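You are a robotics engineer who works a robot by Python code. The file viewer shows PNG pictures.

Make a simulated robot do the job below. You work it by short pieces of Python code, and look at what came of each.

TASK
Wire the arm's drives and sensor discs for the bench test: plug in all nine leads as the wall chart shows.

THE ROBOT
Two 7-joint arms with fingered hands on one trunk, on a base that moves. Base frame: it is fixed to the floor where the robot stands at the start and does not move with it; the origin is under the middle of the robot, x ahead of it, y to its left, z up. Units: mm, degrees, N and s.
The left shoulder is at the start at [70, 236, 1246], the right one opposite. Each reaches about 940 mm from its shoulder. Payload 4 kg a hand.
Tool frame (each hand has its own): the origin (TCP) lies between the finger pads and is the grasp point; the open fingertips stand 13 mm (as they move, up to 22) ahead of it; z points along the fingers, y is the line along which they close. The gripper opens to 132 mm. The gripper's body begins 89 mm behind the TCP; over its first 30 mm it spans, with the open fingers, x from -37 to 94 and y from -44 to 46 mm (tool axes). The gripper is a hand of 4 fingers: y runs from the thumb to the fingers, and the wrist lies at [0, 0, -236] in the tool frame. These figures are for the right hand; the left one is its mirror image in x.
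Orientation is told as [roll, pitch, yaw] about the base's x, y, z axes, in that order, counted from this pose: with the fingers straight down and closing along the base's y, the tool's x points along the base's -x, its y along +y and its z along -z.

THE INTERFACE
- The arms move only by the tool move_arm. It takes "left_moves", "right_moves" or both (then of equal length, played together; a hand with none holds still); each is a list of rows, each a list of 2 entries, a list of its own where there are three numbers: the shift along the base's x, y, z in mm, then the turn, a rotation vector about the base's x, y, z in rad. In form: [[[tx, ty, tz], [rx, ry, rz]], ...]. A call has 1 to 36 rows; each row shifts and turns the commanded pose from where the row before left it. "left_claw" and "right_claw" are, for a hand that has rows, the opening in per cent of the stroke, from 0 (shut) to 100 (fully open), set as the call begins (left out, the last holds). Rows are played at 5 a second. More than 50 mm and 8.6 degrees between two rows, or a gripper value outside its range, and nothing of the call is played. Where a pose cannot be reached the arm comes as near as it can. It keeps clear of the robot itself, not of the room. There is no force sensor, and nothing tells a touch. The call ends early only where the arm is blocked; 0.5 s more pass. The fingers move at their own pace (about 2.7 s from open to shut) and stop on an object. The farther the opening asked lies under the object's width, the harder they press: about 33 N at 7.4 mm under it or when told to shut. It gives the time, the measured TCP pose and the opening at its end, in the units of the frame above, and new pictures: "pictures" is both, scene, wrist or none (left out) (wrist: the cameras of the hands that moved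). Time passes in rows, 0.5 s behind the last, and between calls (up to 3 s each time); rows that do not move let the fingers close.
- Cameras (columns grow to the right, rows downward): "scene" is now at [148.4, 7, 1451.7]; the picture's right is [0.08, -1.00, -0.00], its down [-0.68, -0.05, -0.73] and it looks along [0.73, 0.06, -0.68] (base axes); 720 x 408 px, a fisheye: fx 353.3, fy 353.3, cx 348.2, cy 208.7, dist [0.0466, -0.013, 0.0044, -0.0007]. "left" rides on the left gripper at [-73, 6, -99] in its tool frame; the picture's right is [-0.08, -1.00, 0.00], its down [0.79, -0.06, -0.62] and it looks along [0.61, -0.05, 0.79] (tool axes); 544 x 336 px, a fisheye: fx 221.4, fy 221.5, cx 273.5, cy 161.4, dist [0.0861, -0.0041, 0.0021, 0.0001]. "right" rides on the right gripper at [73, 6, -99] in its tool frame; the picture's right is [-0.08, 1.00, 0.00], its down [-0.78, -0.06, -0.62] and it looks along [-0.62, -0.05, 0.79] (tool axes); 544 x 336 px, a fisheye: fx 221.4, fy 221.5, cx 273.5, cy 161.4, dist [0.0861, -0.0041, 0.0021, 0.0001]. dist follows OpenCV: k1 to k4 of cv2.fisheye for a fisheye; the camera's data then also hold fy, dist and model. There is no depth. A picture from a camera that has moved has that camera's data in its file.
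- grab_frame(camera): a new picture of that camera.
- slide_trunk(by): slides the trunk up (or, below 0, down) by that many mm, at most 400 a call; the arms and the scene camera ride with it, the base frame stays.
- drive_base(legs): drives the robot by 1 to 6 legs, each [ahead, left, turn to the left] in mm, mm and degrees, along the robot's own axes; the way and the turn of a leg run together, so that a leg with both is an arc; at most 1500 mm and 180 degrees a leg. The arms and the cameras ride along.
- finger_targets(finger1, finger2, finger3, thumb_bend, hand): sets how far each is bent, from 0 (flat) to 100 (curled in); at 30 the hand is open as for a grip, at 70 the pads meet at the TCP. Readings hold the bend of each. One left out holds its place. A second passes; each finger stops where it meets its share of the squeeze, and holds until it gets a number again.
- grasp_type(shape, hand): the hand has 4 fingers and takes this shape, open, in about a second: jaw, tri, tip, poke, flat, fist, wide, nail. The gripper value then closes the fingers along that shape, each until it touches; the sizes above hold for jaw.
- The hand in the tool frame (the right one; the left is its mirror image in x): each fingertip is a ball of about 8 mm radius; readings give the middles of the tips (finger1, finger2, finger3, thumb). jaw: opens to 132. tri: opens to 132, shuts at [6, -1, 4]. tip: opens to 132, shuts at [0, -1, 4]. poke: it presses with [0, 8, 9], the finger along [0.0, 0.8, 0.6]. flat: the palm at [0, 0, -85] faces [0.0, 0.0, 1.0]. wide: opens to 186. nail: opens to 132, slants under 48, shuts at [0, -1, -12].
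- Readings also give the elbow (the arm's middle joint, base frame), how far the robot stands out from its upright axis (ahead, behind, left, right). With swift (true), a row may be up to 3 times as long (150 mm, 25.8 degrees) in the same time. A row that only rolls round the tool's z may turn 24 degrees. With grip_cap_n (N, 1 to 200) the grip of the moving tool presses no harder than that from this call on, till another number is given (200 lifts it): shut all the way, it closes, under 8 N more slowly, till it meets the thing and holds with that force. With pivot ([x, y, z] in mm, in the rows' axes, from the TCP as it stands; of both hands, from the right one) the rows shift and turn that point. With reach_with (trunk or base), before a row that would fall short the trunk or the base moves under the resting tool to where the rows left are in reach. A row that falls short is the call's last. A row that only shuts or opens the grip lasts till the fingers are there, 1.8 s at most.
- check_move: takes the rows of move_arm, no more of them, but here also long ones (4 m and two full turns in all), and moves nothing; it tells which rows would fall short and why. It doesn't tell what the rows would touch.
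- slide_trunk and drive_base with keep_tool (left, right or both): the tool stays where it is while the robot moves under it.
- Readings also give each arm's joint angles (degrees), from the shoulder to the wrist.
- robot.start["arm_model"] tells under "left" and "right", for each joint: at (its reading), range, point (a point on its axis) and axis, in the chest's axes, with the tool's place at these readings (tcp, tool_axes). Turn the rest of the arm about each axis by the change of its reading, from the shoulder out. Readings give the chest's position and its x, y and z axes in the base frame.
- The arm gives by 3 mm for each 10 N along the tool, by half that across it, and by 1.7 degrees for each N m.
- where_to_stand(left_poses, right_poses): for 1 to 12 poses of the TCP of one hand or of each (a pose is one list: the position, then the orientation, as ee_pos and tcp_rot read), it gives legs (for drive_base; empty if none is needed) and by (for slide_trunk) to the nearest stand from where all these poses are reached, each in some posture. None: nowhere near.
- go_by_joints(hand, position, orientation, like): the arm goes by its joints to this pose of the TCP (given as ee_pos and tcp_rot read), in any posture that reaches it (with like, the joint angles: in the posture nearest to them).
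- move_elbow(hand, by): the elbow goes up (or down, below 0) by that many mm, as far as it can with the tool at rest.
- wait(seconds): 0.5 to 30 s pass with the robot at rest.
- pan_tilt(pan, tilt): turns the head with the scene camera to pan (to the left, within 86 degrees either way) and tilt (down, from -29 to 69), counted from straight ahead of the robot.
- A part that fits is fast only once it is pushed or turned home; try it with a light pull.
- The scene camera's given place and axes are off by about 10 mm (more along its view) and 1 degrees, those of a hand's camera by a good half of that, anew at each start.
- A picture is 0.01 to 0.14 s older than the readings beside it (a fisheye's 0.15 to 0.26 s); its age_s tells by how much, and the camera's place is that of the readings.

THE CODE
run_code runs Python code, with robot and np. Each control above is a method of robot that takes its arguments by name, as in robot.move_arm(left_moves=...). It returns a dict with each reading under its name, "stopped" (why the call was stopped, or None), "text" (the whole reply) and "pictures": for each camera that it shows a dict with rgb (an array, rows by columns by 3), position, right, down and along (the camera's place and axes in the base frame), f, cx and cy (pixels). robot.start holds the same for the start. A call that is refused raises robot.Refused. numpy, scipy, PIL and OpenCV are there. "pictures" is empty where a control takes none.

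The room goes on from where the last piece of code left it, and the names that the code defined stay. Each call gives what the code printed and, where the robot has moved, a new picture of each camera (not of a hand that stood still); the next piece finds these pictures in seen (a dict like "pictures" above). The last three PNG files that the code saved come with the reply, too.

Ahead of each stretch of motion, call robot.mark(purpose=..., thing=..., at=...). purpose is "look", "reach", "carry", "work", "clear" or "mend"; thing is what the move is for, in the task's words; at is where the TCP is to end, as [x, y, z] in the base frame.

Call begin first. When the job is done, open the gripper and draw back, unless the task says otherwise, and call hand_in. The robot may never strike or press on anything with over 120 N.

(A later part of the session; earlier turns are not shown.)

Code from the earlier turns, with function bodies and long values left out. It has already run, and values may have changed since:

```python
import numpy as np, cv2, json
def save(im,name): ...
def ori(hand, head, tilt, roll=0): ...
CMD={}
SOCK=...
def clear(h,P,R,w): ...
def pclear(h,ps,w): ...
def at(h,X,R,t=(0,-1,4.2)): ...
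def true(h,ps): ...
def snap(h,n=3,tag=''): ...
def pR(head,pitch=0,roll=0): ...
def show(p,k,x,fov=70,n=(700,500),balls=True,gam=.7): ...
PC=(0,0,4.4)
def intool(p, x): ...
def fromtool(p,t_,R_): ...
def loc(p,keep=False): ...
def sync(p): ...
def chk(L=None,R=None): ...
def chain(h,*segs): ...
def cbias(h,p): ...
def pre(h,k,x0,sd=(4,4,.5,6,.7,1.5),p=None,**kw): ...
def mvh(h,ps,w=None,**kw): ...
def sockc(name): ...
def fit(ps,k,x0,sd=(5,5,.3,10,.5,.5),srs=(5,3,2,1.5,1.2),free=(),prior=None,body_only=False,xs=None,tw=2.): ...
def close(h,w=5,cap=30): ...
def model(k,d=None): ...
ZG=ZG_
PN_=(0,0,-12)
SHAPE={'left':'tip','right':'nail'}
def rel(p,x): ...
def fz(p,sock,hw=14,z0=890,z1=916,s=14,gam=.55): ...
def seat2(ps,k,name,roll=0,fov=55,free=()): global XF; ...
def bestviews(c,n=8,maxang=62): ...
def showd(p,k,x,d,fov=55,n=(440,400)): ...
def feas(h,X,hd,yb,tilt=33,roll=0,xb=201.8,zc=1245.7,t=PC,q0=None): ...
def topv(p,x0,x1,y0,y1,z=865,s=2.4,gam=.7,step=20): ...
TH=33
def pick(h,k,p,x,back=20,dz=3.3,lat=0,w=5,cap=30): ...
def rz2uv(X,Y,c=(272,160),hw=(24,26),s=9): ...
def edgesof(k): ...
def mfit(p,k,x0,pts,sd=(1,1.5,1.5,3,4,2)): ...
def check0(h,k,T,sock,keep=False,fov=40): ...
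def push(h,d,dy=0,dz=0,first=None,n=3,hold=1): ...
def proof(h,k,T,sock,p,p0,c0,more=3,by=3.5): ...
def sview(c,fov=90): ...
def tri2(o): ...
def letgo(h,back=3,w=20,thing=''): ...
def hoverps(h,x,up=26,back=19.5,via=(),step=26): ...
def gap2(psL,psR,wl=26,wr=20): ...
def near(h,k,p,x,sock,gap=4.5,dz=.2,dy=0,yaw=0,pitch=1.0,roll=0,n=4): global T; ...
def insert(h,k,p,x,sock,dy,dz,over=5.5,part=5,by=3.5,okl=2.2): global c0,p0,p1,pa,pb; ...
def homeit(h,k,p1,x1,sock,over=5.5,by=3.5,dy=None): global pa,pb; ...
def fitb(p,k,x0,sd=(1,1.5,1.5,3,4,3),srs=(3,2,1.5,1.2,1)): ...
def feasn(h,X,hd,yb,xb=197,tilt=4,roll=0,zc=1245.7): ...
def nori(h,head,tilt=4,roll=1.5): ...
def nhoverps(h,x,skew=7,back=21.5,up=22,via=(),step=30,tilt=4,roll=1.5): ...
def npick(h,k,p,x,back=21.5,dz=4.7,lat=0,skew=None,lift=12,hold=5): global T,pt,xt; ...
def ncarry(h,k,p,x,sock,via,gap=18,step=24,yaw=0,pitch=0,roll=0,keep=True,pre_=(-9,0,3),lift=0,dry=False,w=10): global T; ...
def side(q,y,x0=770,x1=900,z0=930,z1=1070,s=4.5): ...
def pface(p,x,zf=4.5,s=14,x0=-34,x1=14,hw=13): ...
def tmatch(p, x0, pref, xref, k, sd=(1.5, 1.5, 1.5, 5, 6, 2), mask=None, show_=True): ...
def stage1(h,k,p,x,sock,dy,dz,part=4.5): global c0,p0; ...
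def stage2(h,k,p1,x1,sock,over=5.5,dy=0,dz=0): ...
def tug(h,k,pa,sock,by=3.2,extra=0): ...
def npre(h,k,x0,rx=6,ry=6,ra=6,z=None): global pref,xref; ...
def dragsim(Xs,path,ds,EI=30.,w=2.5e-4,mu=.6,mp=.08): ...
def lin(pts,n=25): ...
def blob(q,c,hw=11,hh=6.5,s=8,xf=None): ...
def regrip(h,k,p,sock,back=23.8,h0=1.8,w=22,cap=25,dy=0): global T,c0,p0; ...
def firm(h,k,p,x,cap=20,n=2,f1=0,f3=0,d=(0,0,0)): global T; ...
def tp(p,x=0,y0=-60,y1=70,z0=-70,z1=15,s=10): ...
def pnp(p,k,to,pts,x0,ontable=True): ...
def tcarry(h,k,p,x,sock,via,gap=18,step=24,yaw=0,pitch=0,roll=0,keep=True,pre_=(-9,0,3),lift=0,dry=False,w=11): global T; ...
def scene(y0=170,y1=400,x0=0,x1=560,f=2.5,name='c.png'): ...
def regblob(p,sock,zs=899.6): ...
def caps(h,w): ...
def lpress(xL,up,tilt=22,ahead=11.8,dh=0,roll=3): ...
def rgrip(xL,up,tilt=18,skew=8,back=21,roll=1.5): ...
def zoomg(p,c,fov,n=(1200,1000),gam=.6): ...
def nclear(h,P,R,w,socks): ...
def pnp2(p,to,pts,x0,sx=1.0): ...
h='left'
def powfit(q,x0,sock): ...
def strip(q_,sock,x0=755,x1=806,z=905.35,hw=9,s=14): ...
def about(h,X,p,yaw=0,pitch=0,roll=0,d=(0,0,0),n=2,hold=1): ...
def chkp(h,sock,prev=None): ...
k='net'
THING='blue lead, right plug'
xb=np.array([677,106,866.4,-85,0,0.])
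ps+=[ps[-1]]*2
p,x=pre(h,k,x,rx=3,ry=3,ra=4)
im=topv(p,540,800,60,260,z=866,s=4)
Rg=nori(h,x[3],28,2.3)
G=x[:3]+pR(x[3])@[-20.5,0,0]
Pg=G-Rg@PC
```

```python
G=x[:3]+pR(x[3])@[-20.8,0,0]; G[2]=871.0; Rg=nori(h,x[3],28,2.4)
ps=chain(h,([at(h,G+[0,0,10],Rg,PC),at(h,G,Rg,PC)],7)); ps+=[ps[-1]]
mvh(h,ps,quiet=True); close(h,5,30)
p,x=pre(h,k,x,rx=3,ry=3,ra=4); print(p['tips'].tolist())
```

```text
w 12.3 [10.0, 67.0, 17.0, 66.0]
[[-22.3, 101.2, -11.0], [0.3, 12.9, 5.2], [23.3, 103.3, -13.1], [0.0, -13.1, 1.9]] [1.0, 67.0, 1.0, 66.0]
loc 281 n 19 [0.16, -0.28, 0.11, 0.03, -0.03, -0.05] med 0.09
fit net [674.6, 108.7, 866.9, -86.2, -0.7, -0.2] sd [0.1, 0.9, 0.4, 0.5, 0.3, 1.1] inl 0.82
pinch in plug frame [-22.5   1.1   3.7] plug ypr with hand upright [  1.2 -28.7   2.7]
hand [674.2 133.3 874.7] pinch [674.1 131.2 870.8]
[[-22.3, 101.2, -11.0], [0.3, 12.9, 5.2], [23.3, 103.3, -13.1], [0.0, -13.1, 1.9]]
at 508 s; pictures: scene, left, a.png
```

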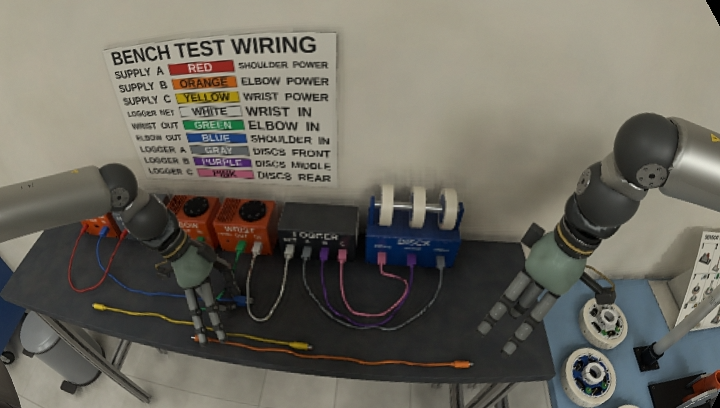

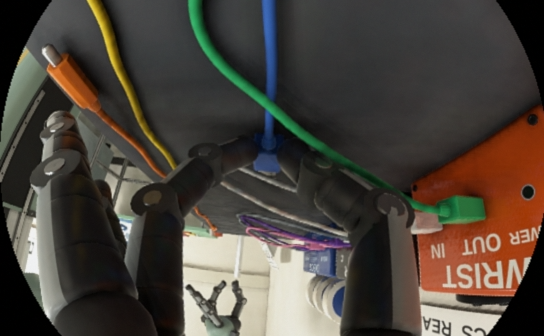

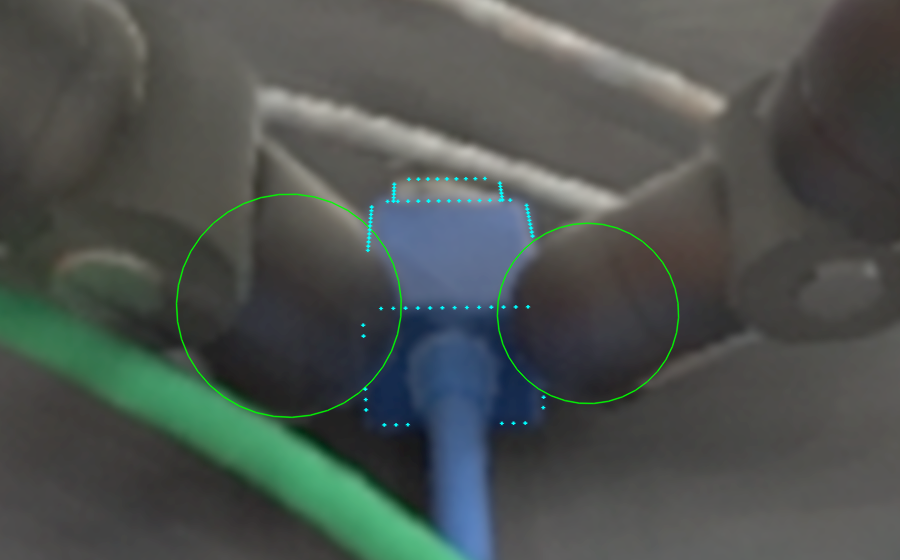

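```python
T=intool(p,x); cbias(h,p)
ps=chain(h,([at(h,(668,137,877),nori(h,-86,28,2.4),PC)],6),([at(h,(640,138,880),nori(h,-80,28,2.4),PC),at(h,(612,142,884),nori(h,-70,28,2.4),PC)],14))
pclear(h,true(h,ps),12); robot.mark(purpose='carry',thing=THING+' to ELBOW OUT',at=[775,278,900]); mvh(h,ps)
q_=snap(h); loc(q_); sync(q_); xq=fit([q_],k,fromtool(q_,*T),sd=(.7,1,1,3,4,3),srs=(2.5,1.5,1.2,1)); rel(q_,xq)
save(show(q_,k,xq,60,(600,600),False),'a.png'); sc=scene()
```

```text
bias [-2.2  0.9 -0.5]
clear (box,table) {'thumb': (69.0, 3.4), 'finger': (133.0, 5.7), 'rear': (153.9, 13.4), 'front': (150.8, 34.9), 'cam': (107.0, 55.2), 'palm': (81.3, 94.7)}
t 509.6 stopped None base [196.6, -129.6, 0.1] chest [203.1, -128.8, 1246.5]
left [611.5, 144.1, 886.7] [2.8, 28.0, 111.2] w 101.9 q [99.7, 81.8, -117.0, 125.3, -51.2, 6.6, -27.9]
 err left [-2.2  1.  -1.7] [-0.1  0.1 -0.1] None
loc 282 n 25 [-0.17, 0.01, -0.1, 0.04, 0.01, 0.04] med 0.08
fit net [618.5, 121.0, 879.4, -69.1, -1.6, 1.5] sd [0.3, 0.7, 0.3, 0.5, 0.3, 1.1] inl 0.91
pinch in plug frame [-22.4   1.    3.4] plug ypr with hand upright [  1.2 -29.6   4.5]
at 510 s; pictures: scene, left, a.png, c.png
```

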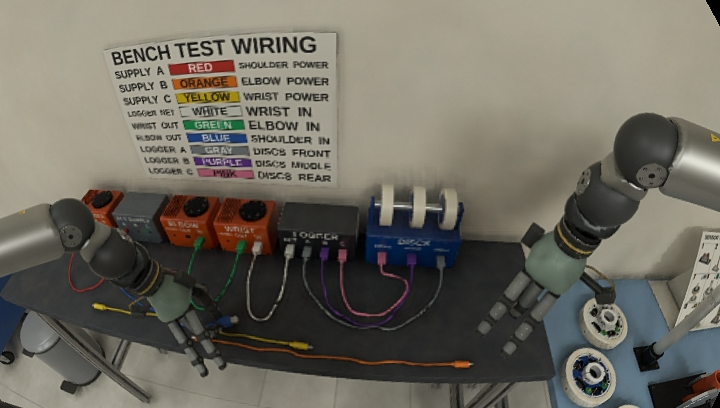

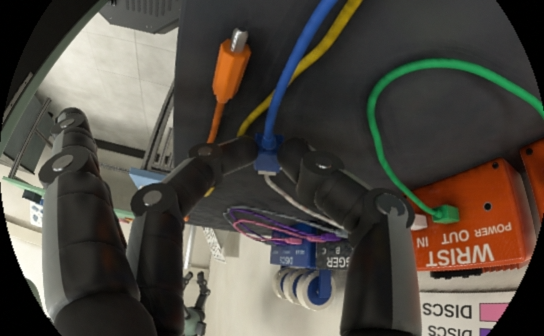

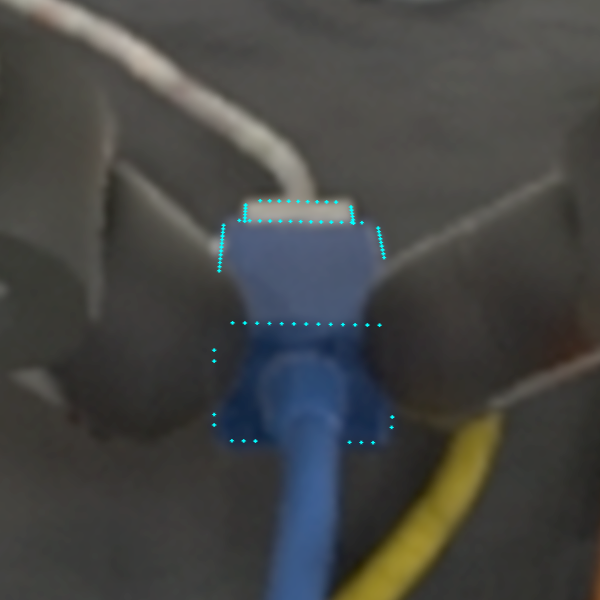

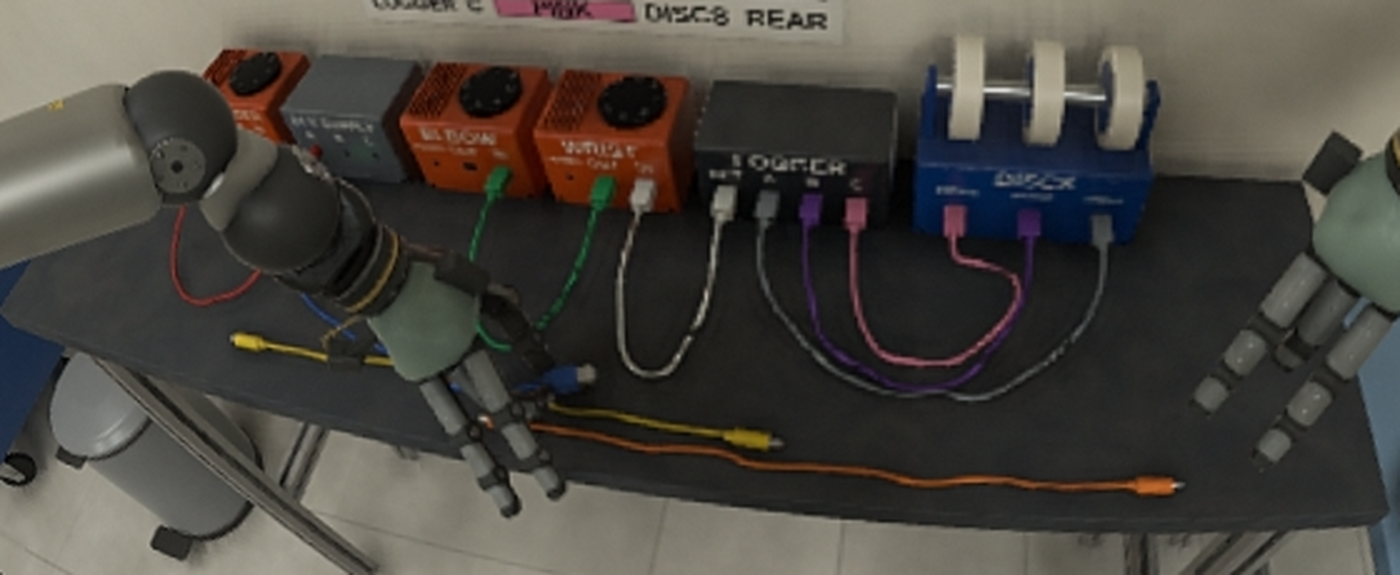

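```python
via=[((614,160,925),-64,28,2.4),((650,232,945),-36,29,3),((708,274,925),-6,29,4)]
tcarry(h,k,q_,xq,'EL_O',via,gap=14,yaw=0,pitch=0.5,roll=0,dry=True,pre_=(-9,0,2))
p,x=tcarry(h,k,q_,xq,'EL_O',via,gap=14,yaw=0,pitch=0.5,roll=0,pre_=(-9,0,2))
```

```text
clear (box,table) {'thumb': (39.0, 32.1), 'finger': (40.9, 35.1), 'rear': (70.8, 43.9), 'front': (31.0, 66.1), 'cam': (156.7, 79.2), 'palm': (79.6, 121.4)}
17 rows; end [   4.5   30.1 -178.8]
clear (box,table) {'thumb': (12.8, 32.1), 'finger': (14.7, 35.1), 'rear': (44.6, 43.9), 'front': (4.8, 67.0), 'cam': (130.5, 79.2), 'palm': (57.3, 121.4)}
clear (box,table) {'thumb': (39.0, 32.1), 'finger': (40.9, 35.1), 'rear': (70.8, 43.9), 'front': (31.0, 66.1), 'cam': (156.7, 79.2), 'palm': (79.6, 121.4)}
17 rows; end [   4.5   30.1 -178.8]
clear (box,table) {'thumb': (12.8, 32.1), 'finger': (14.7, 35.1), 'rear': (44.6, 43.9), 'front': (4.8, 67.0), 'cam': (130.5, 79.2), 'palm': (57.3, 121.4)}
t 513.1 stopped None base [196.7, -129.6, 0.1] chest [204.4, -126.6, 1245.0]
left [747.6, 277.9, 906.9] [4.5, 30.3, -179.2] w 102.8 q [105.3, 80.7, -120.0, 114.9, -46.7, -16.2, 27.7]
 err left [-1.9 -0.6 -0.4] [-0.  -0.2 -0.4] None
loc 283 n 51 [0.59, -0.8, -1.24, 0.02, 0.05, -0.02] med 0.14
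fit net [771.5, 278.3, 899.7, -0.5, 1.6, -0.6] sd [0.6, 0.1, 0.2, 0.4, 0.4, 1.0] inl 0.85
pinch in plug frame [-22.3   1.    3.8] plug ypr with hand upright [  0.7 -28.6   3.5]
hand [746.9 279.8 906.6] tip off socket [-14.4   0.2   0.1] ypr [-0.5  1.6 -0.6]  | unrefitted [-14.3   0.4  -0.1]
at 513 s; pictures: scene, left, a.png
```

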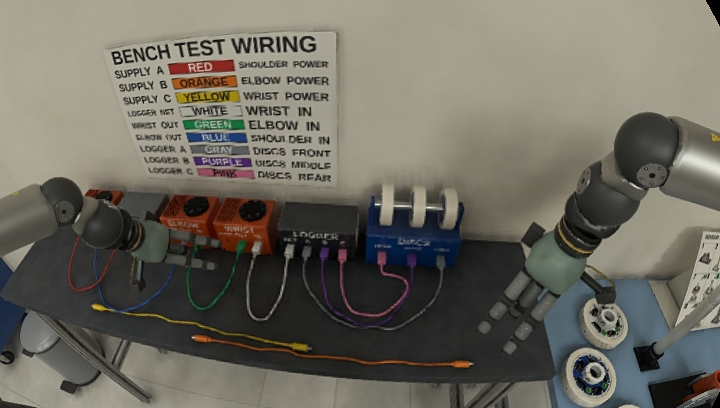

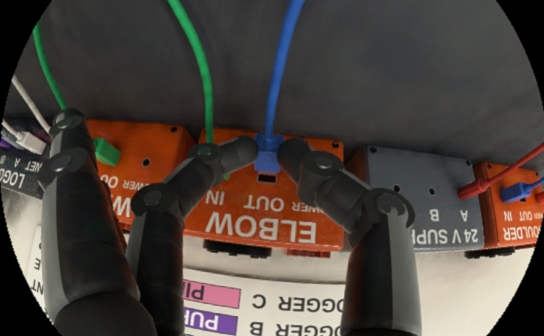

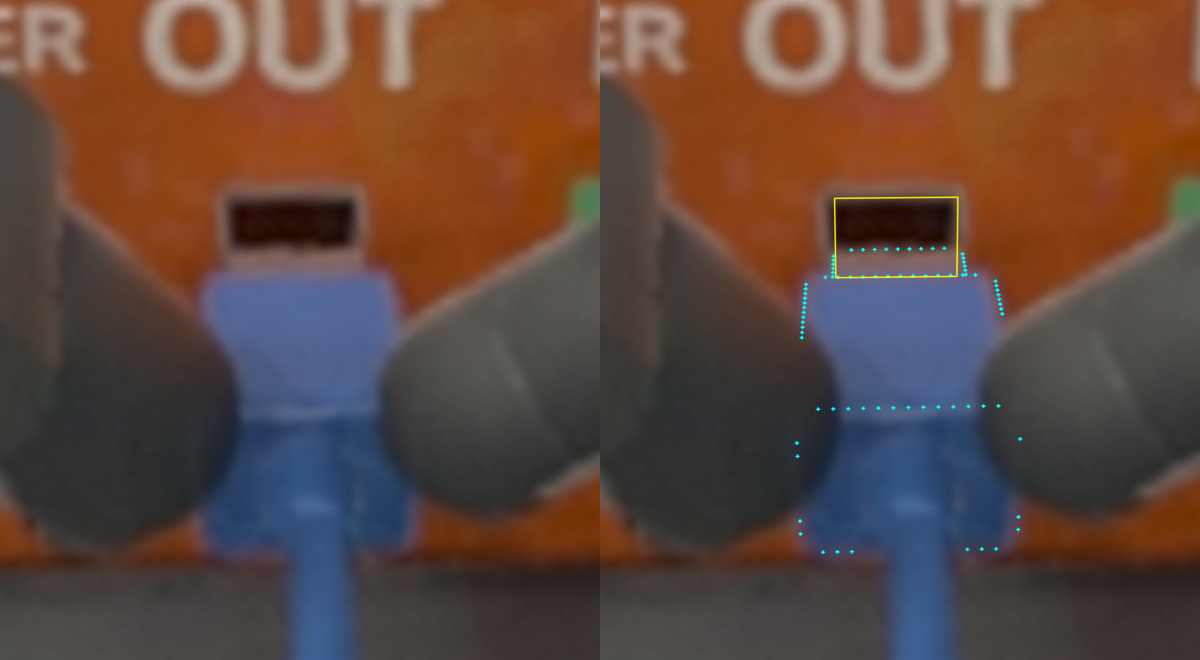

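```python
SOCK['EL_O']+=0.35
p,x=near(h,k,p,x,'EL_O',gap=3,dz=0.1,dy=0,yaw=0,pitch=0.8,roll=0,n=3)
save(fz(p,'EL_O',hw=14,z0=888,z1=912,s=22),'b.png')
```

```text
loc 284 n 50 [-0.09, 1.11, -0.97, -0.04, -0.05, -0.11] med 0.11
hand [758.1 279.5 907.2] tip off socket [-3.3 -0.2  0.4] ypr [-0.1  1.1 -0.3] tips [[0.3, 12.9, 5.2], [0.0, -13.1, 1.9]]
at 514 s; pictures: scene, left, a.png, b.png
```

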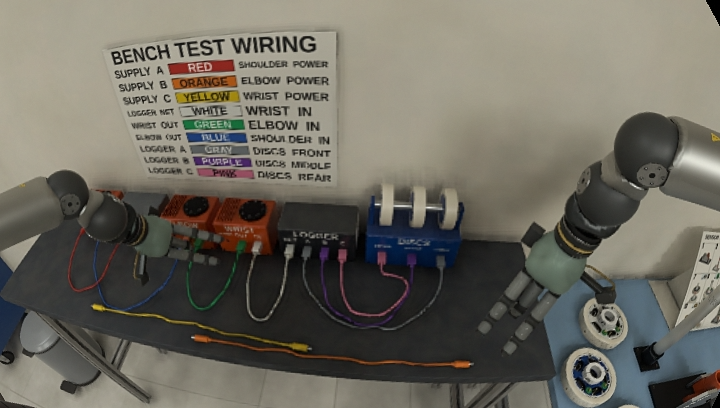

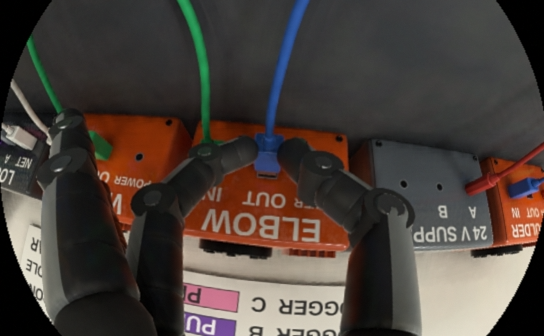

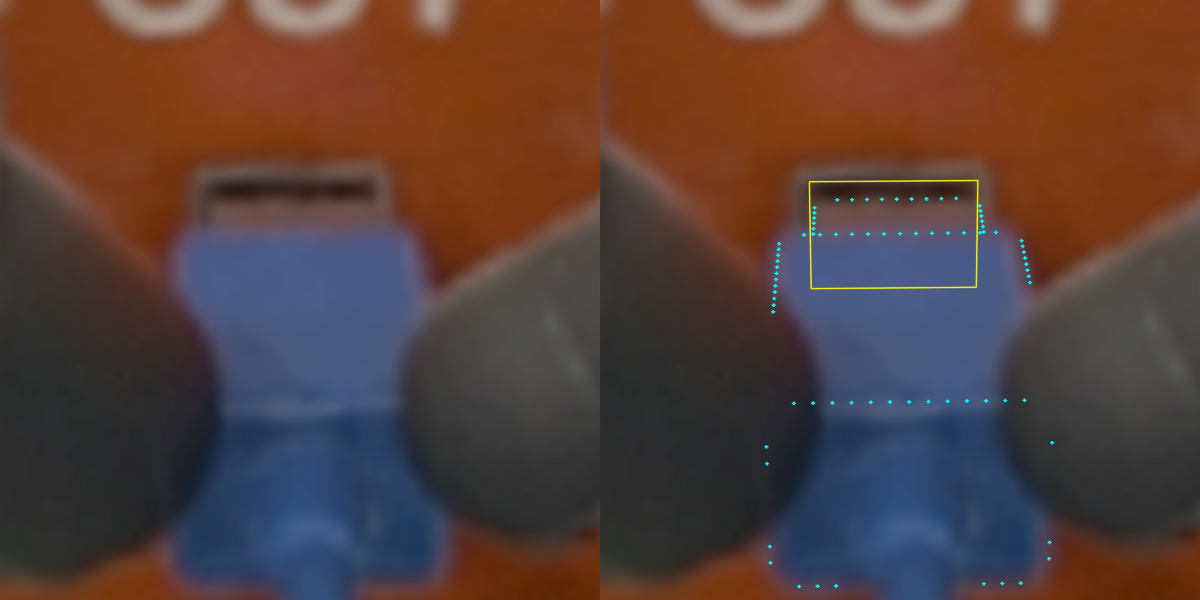

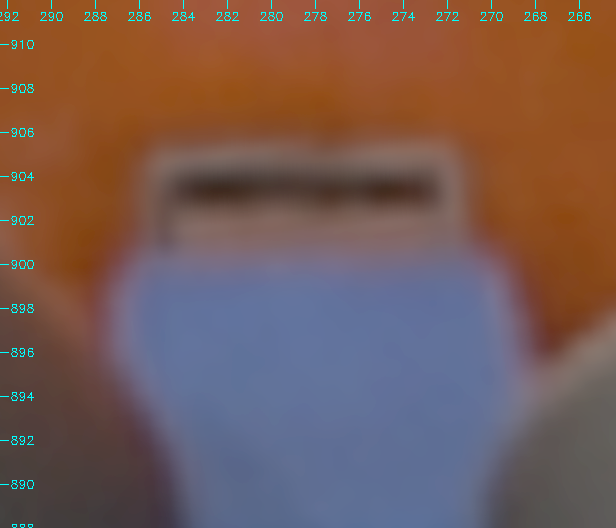

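```python
p1,x1=stage1(h,k,p,x,'EL_O',0.3,-0.2,part=5)
save(np.hstack([fz(q_,'EL_O',hw=14,z0=888,z1=912,s=20) for q_ in (p,p1)]),'b.png')
```

```text
loc 285 n 47 [-0.65, 0.01, -0.5, -0.01, -0.1, 0.01] med 0.12
hand [764.9 279.6 907.5] tip off socket [ 3.5 -0.1  0.6] ypr [-0.1  1.  -0.2] tips [[0.3, 12.9, 5.2], [0.0, -13.1, 1.9]]
entered: advanced 6.8 of 8.3 [203.2, -129.5, 1245.4]
at 515 s; pictures: scene, left, a.png, b.png
```

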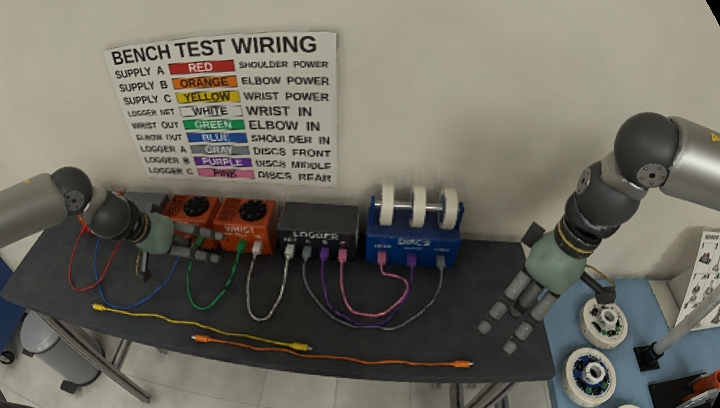

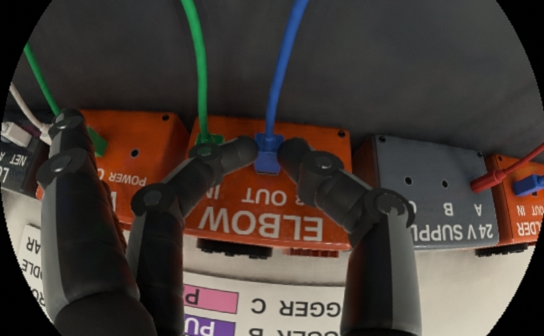

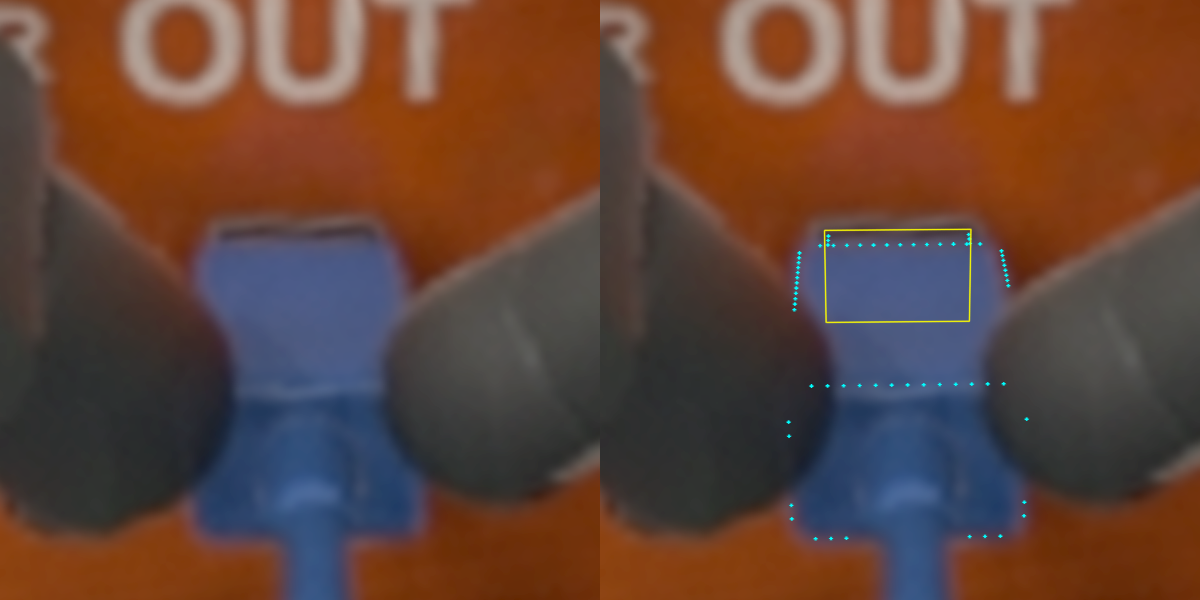

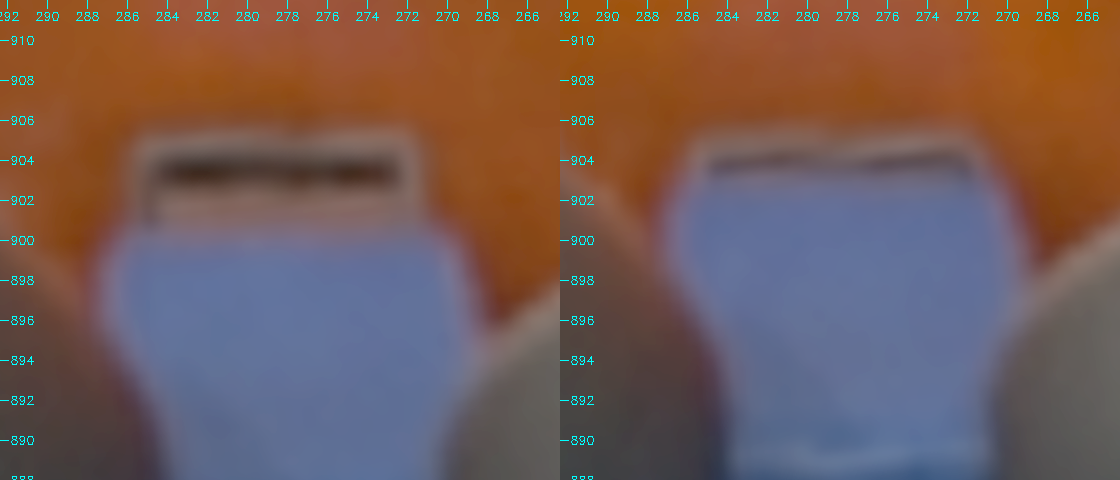

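```python
pa,xa=stage2(h,k,p1,x1,'EL_O',over=5.5,dy=0.1,dz=0)
```

```text
loc 286 n 48 [0.17, -0.02, 0.86, -0.04, -0.0, 0.01] med 0.12
hand [773.1 280.  907.2] tip off socket [11.6  0.2  0. ] ypr [-0.2  0.6 -0.2] tips [[0.3, 12.9, 5.2], [0.0, -13.1, 1.9]]
pressed: depth 11.6 lag 6.5 [   3.9   29.2 -178.9] [   4.1   29.8 -178.8]
at 516 s; pictures: scene, left, a.png, b.png
```

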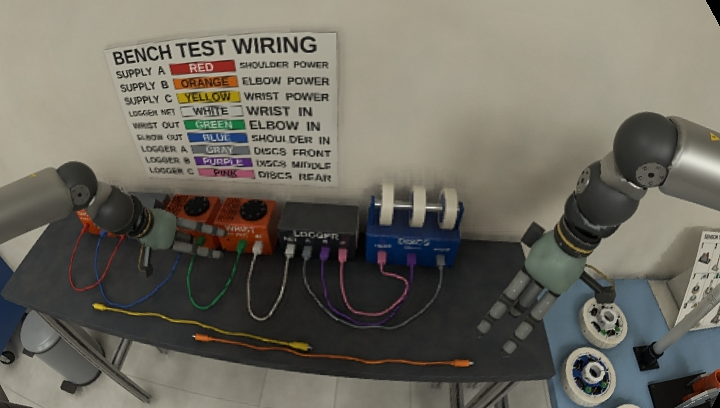

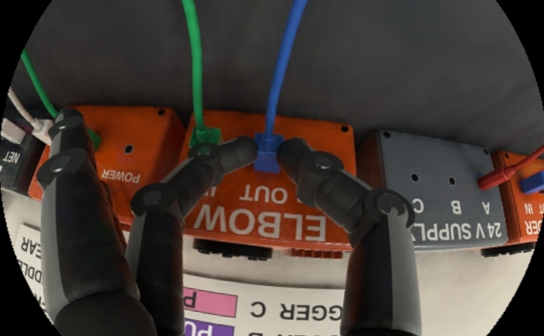

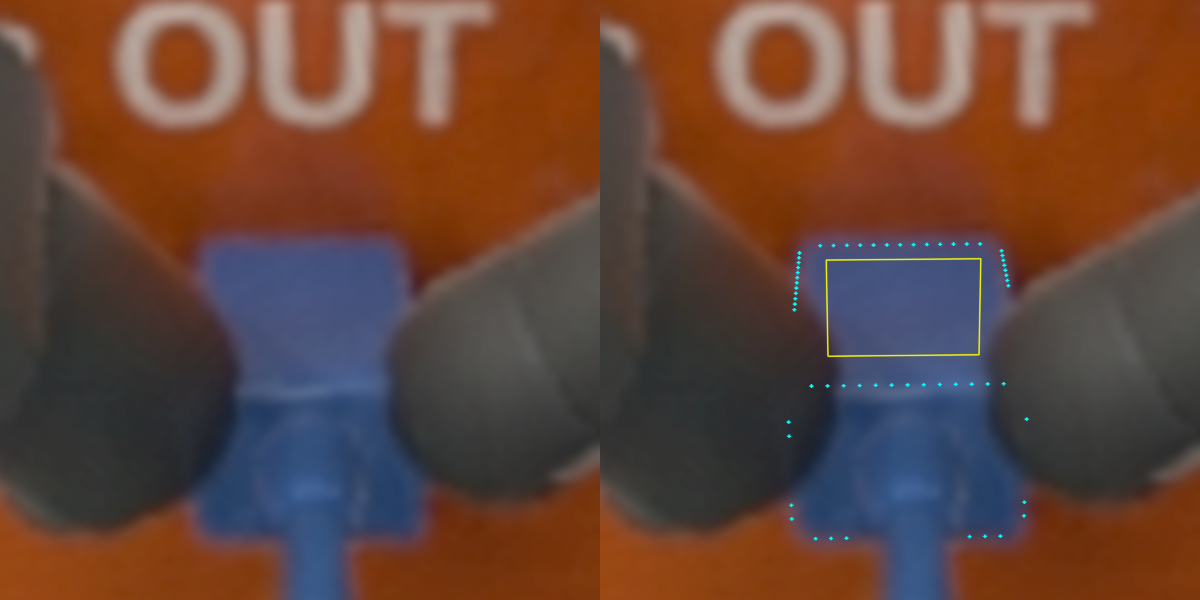

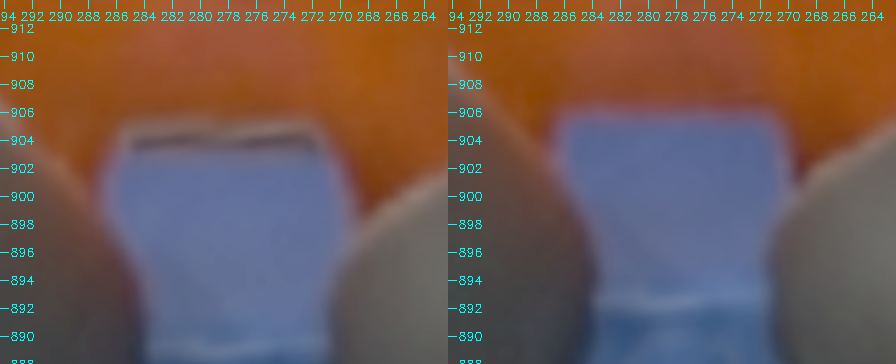

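```python
pb,xb_=tug(h,k,pa,'EL_O',by=3,extra=1)
ps_=snap('scene',n=6); save(topv(ps_,540,820,-360,200,z=866,s=3.2),'c.png')
```

```text
loc 287 n 49 [-0.05, 0.36, -0.26, -0.0, 0.04, -0.05] med 0.11
hand [772.4 279.7 907.2] tip off socket [11.1  0.   0.2] ypr [-0.1  1.  -0.2] tips [[0.3, 12.9, 5.2], [0.0, -13.1, 1.9]]
pull: hand moved -0.6 of -10.5
at 518 s; pictures: scene, a.png, b.png, c.png
```

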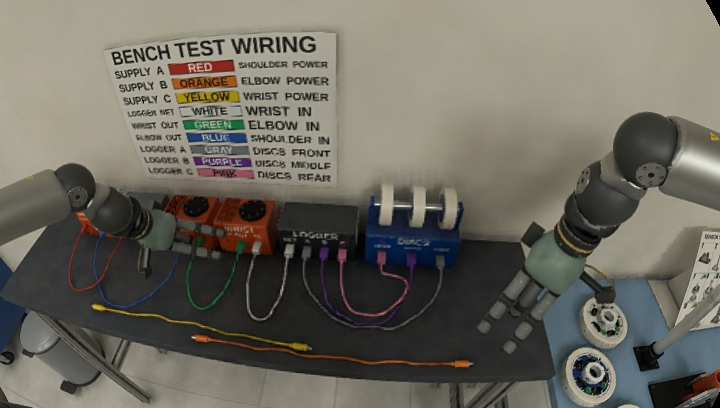

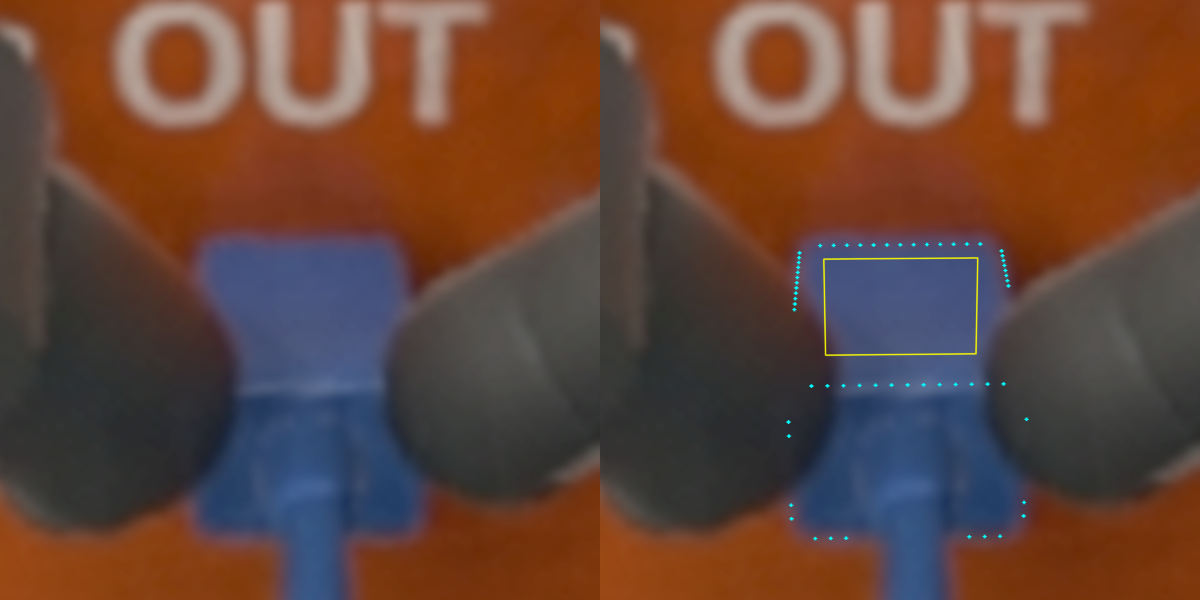

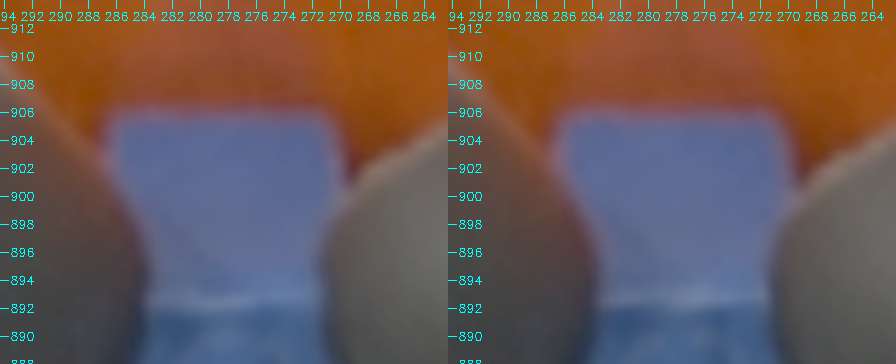

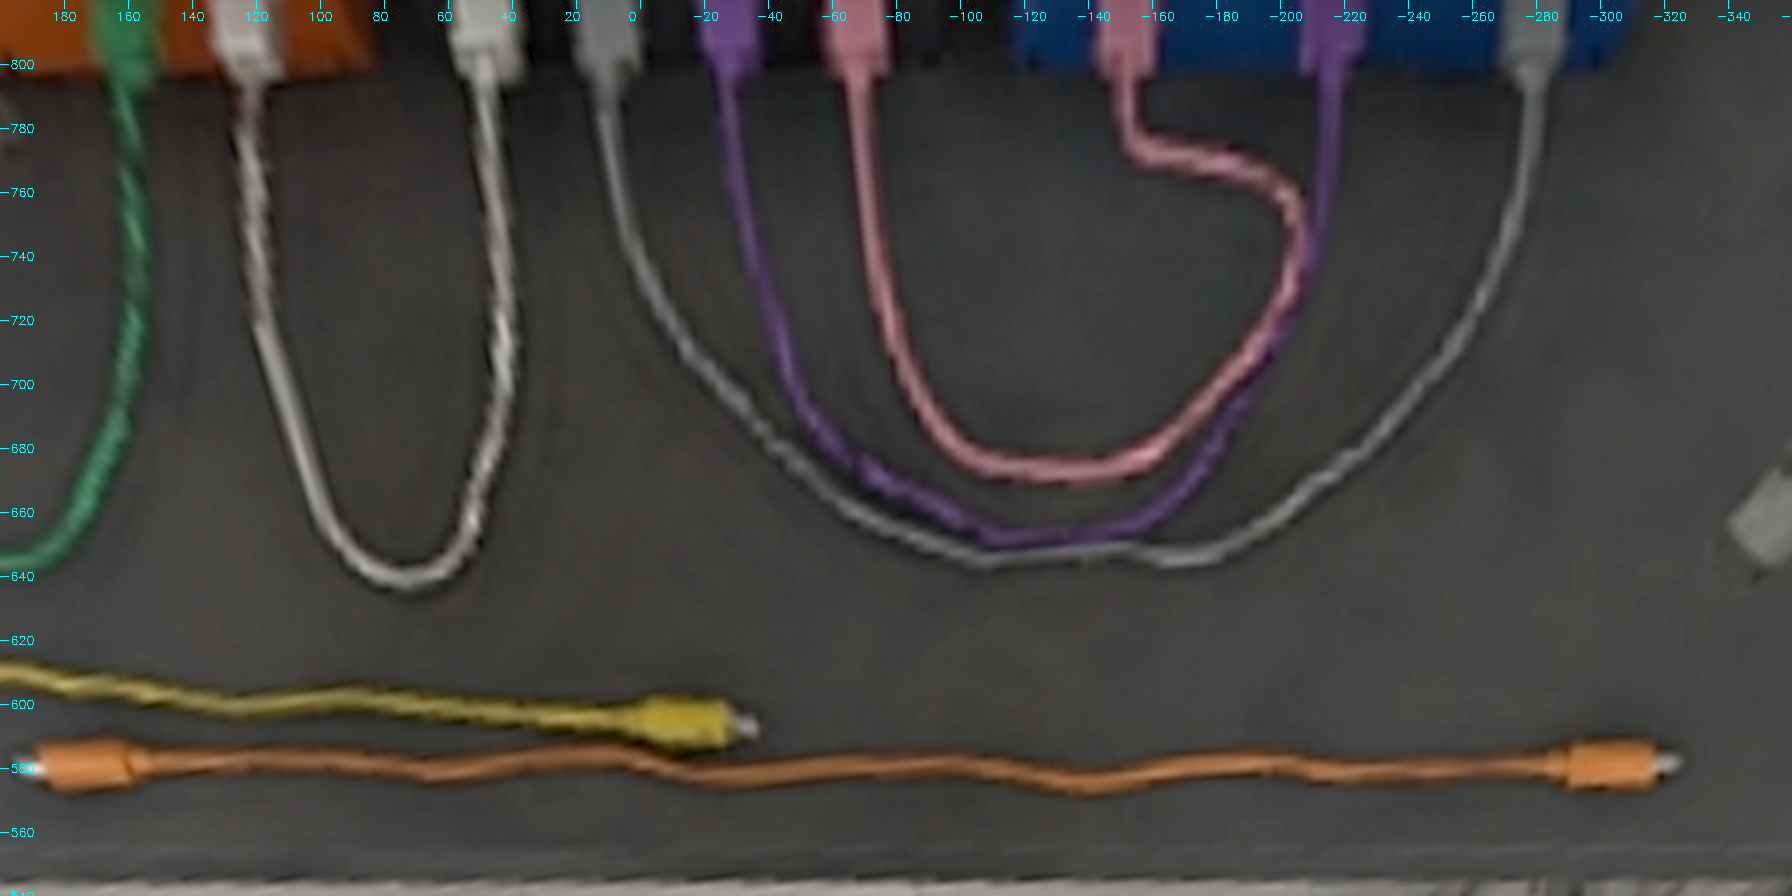

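```python
letgo(h,3,21)
k='pow'; THING='yellow lead, right plug'
xy=np.array([594,-27,866.2,-92,0,0.])
G=xy[:3]+pR(xy[3])@[-23,0,0]
P_,R_=CMD[h]
ps=chain(h,([(P_+[-14,0,20],R_)],12),([at(h,(715,250,962),nori(h,-14,26,2),PC),at(h,(630,90,950),nori(h,-68,18,2),PC),at(h,G+[0,8,46],nori(h,xy[3]-2,13,1.5),PC)],34))
pclear(h,true(h,ps),21); print(len(ps),chk(L=ps))
robot.mark(purpose='reach',thing=THING,at=list(G)); mvh(h,ps)
r=robot.grasp_type(shape='nail',hand='left'); SHAPE['left']='nail'; last=r; print(r['left_bend'],r['stopped'])
p,x=npre(h,k,xy,rx=6,ry=6,ra=8)
save(topv(p,540,700,-90,70,z=866,s=5,step=10),'b.png')
```

```text
opened to 18.8 [1.0, 66.0, 0.0, 65.0]
clear (box,table) {'thumb': (17.3, 38.9), 'finger': (19.0, 42.2), 'rear': (48.0, 50.3), 'front': (7.9, 67.5), 'cam': (134.3, 88.2), 'palm': (64.6, 129.3)}
16 True
t 522.3 stopped None base [196.6, -129.6, 0.1] chest [204.2, -128.7, 1242.9]
left [593.5, 5.0, 916.9] [1.8, 13.3, 86.5] w 22.3 q [106.2, 45.9, -114.0, 129.6, -60.9, 5.2, -11.5]
 err left [-3.7  0.9 -0.1] [-0.3  0.3  0.1] None
[1.0, 31.0, 2.0, 32.0] None
loc 289 n 12 [-0.07, 0.09, 0.44, 0.03, -0.04, 0.02] med 0.16
bias [-2.4  0.6 -0.7]
fit pow [593.1, -27.5, 866.2, -93.0, -0.1, 1.1] sd [0.1, 0.3, 0.3, 0.4, 0.3, 2.6] inl 0.68
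pinch in plug frame [-35.1   0.5  61.6] plug ypr with hand upright [  0.9 -13.2   3.3]
pinch [595.4   7.4 927.9] [[0.0, 73.0, 5.9], [0.0, -73.4, 4.9]]
at 523 s; pictures: scene, left, a.png, b.png
```

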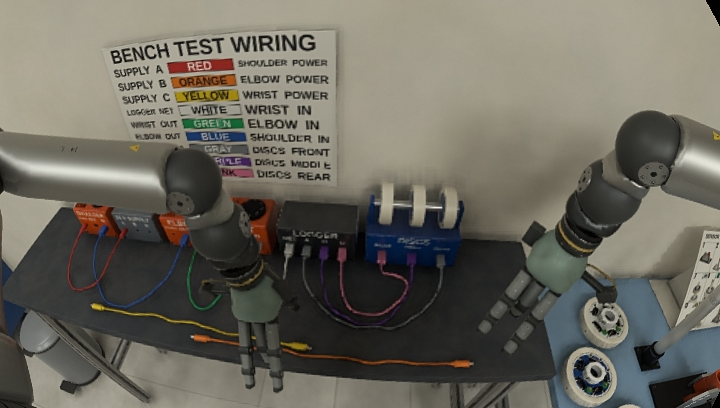

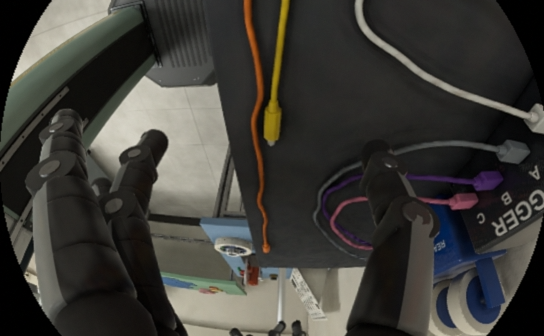

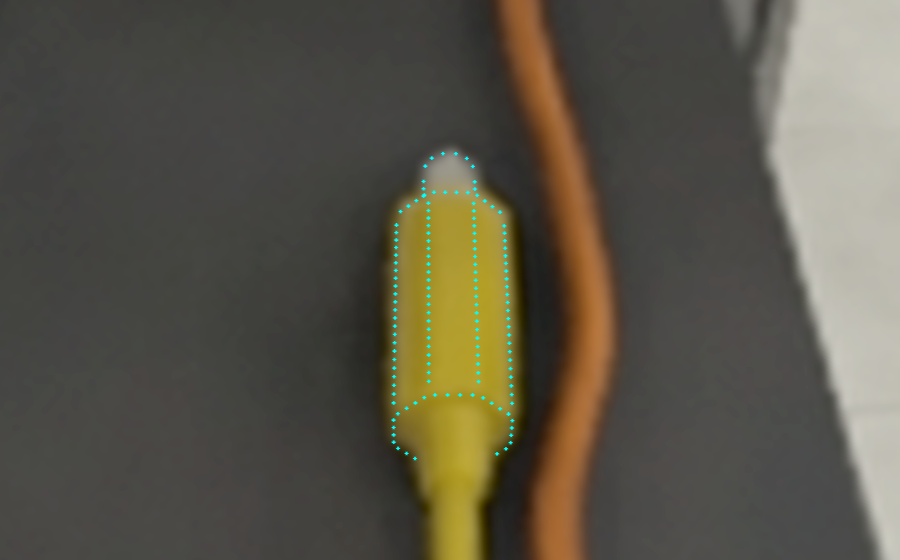

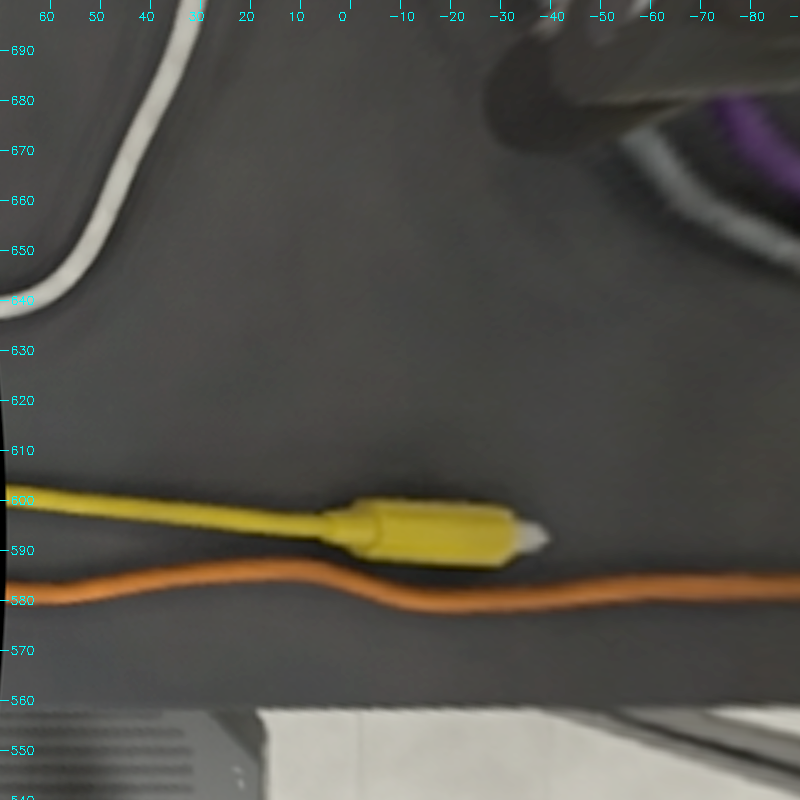

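```python
G=x[:3]+pR(x[3])@[-22,0,0]; print(G)
Rg=nori(h,-94,13,1.5); g=lambda dx,z,dy=0: at(h,(G[0]+dx,G[1]+dy,z),Rg,PN_)
ps=chain(h,([g(2,901)],3))
ps+=[ps[-1]]*0; sv=CMD[h]; CMD[h]=ps[-1]
ps+=chain(h,([g(2,884)],6),([g(4,876.5),g(15,875.5),g(31,873,1)],7)); CMD[h]=sv; ps+=[ps[-1]]
print(len(ps)); mvh(h,ps,22)
p,x=npre(h,k,x+[24,1,0,0,0,0],rx=4,ry=8,ra=12)
save(topv(p,540,700,-90,70,z=866,s=5,step=10),'b.png')
```

```text
[594.2  -5.6 866.2]
20
t 527.6 stopped None base [196.7, -129.6, 0.1] chest [203.8, -129.2, 1246.3]
left [627.2, -7.3, 861.5] [1.8, 13.3, 86.6] w 22.2 q [98.6, 40.6, -116.7, 119.4, -56.2, 1.2, -17.6]
 err left [ 0.1  0.6 -0.5] [-0.3  0.3  0.2] None
loc 290 n 7 [0.18, -1.09, 0.75, 0.09, -0.05, -0.1] med 0.09
bias [-2.   0.8 -0.7]
fit pow [616.5, -25.8, 866.3, -94.1, -0.2, -5.5] sd [0.1, 0.4, 0.3, 0.3, 0.2, 1.8] inl 0.86
pinch in plug frame [-22.1   7.7   6.7] plug ypr with hand upright [ -0.3 -13.3  -3.7]
pinch [625.7  -4.3 873. ] [[1.2, 19.6, -10.7], [0.2, -21.3, -11.8]]
at 528 s; pictures: scene, left, a.png, b.png
```

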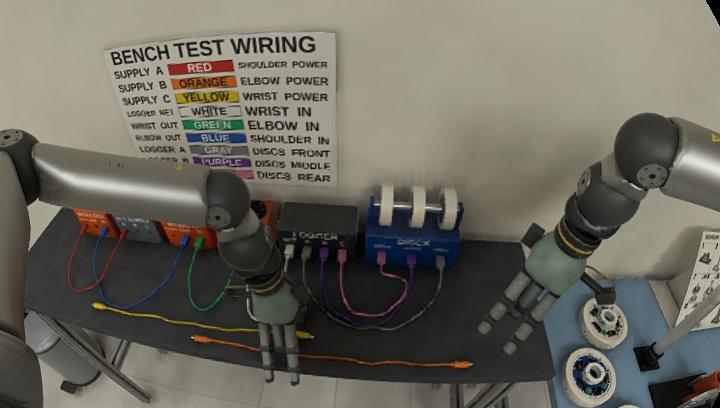

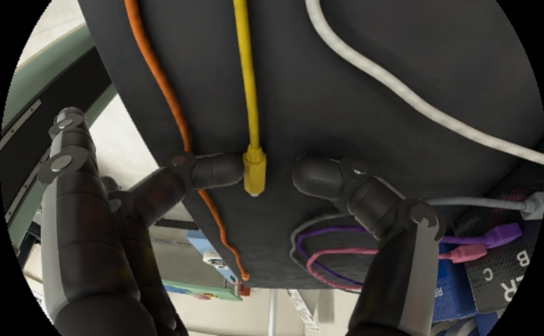

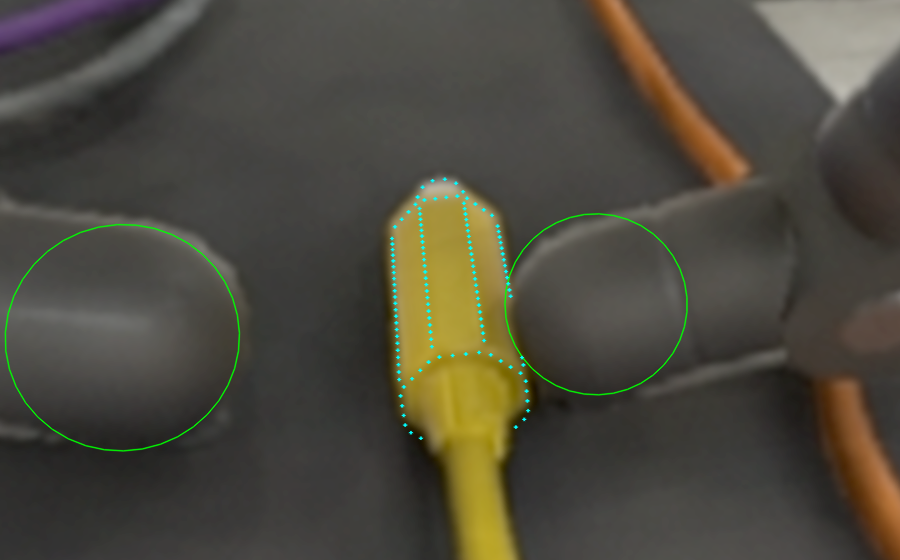

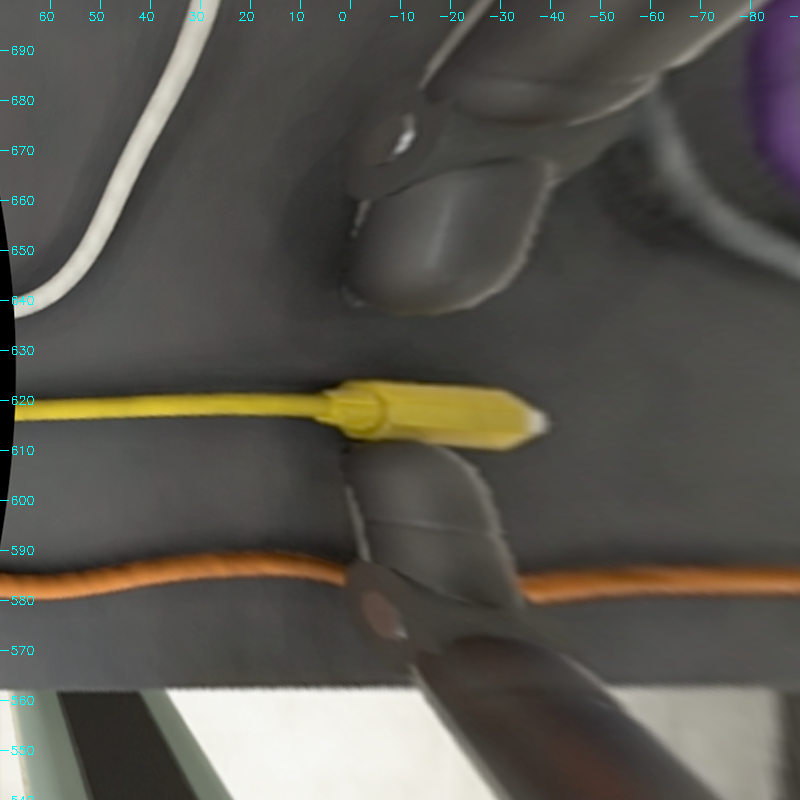

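```python
p,x=npick(h,k,p,x,back=22.8,dz=3.2,lat=6,skew=3,lift=10)
```

```text
down by [-1.6  0.8 -3.5] turn -3.6891712706646445
6.8 [12.0, 74.0, 14.0, 89.0]
loc 291 n 3 [0.09, -0.69, 0.41, 0.05, -0.03, -0.06] med 0.06
fit pow [623.7, -25.9, 866.0, -85.8, -0.9, -0.8] sd [0.2, 1.2, 0.7, 0.4, 0.8, 2.0] inl 0.75
pinch in plug frame [-21.3   2.2   3. ] plug ypr with hand upright [ 12.  -13.3   3.6]
6.0 [9.0, 73.0, 11.0, 89.0]
loc 292 n 3 [-0.4, 0.09, 0.55, 0.02, -0.07, 0.02] med 0.05
fit pow [623.3, -25.3, 876.1, -86.7, -1.9, -6.6] sd [0.1, 0.6, 0.4, 0.4, 0.6, 2.0] inl 0.59
pinch in plug frame [-21.5   1.9   2.5] plug ypr with hand upright [ 11.2 -14.5  -2.3]
at 531 s; pictures: scene, left, a.png
```

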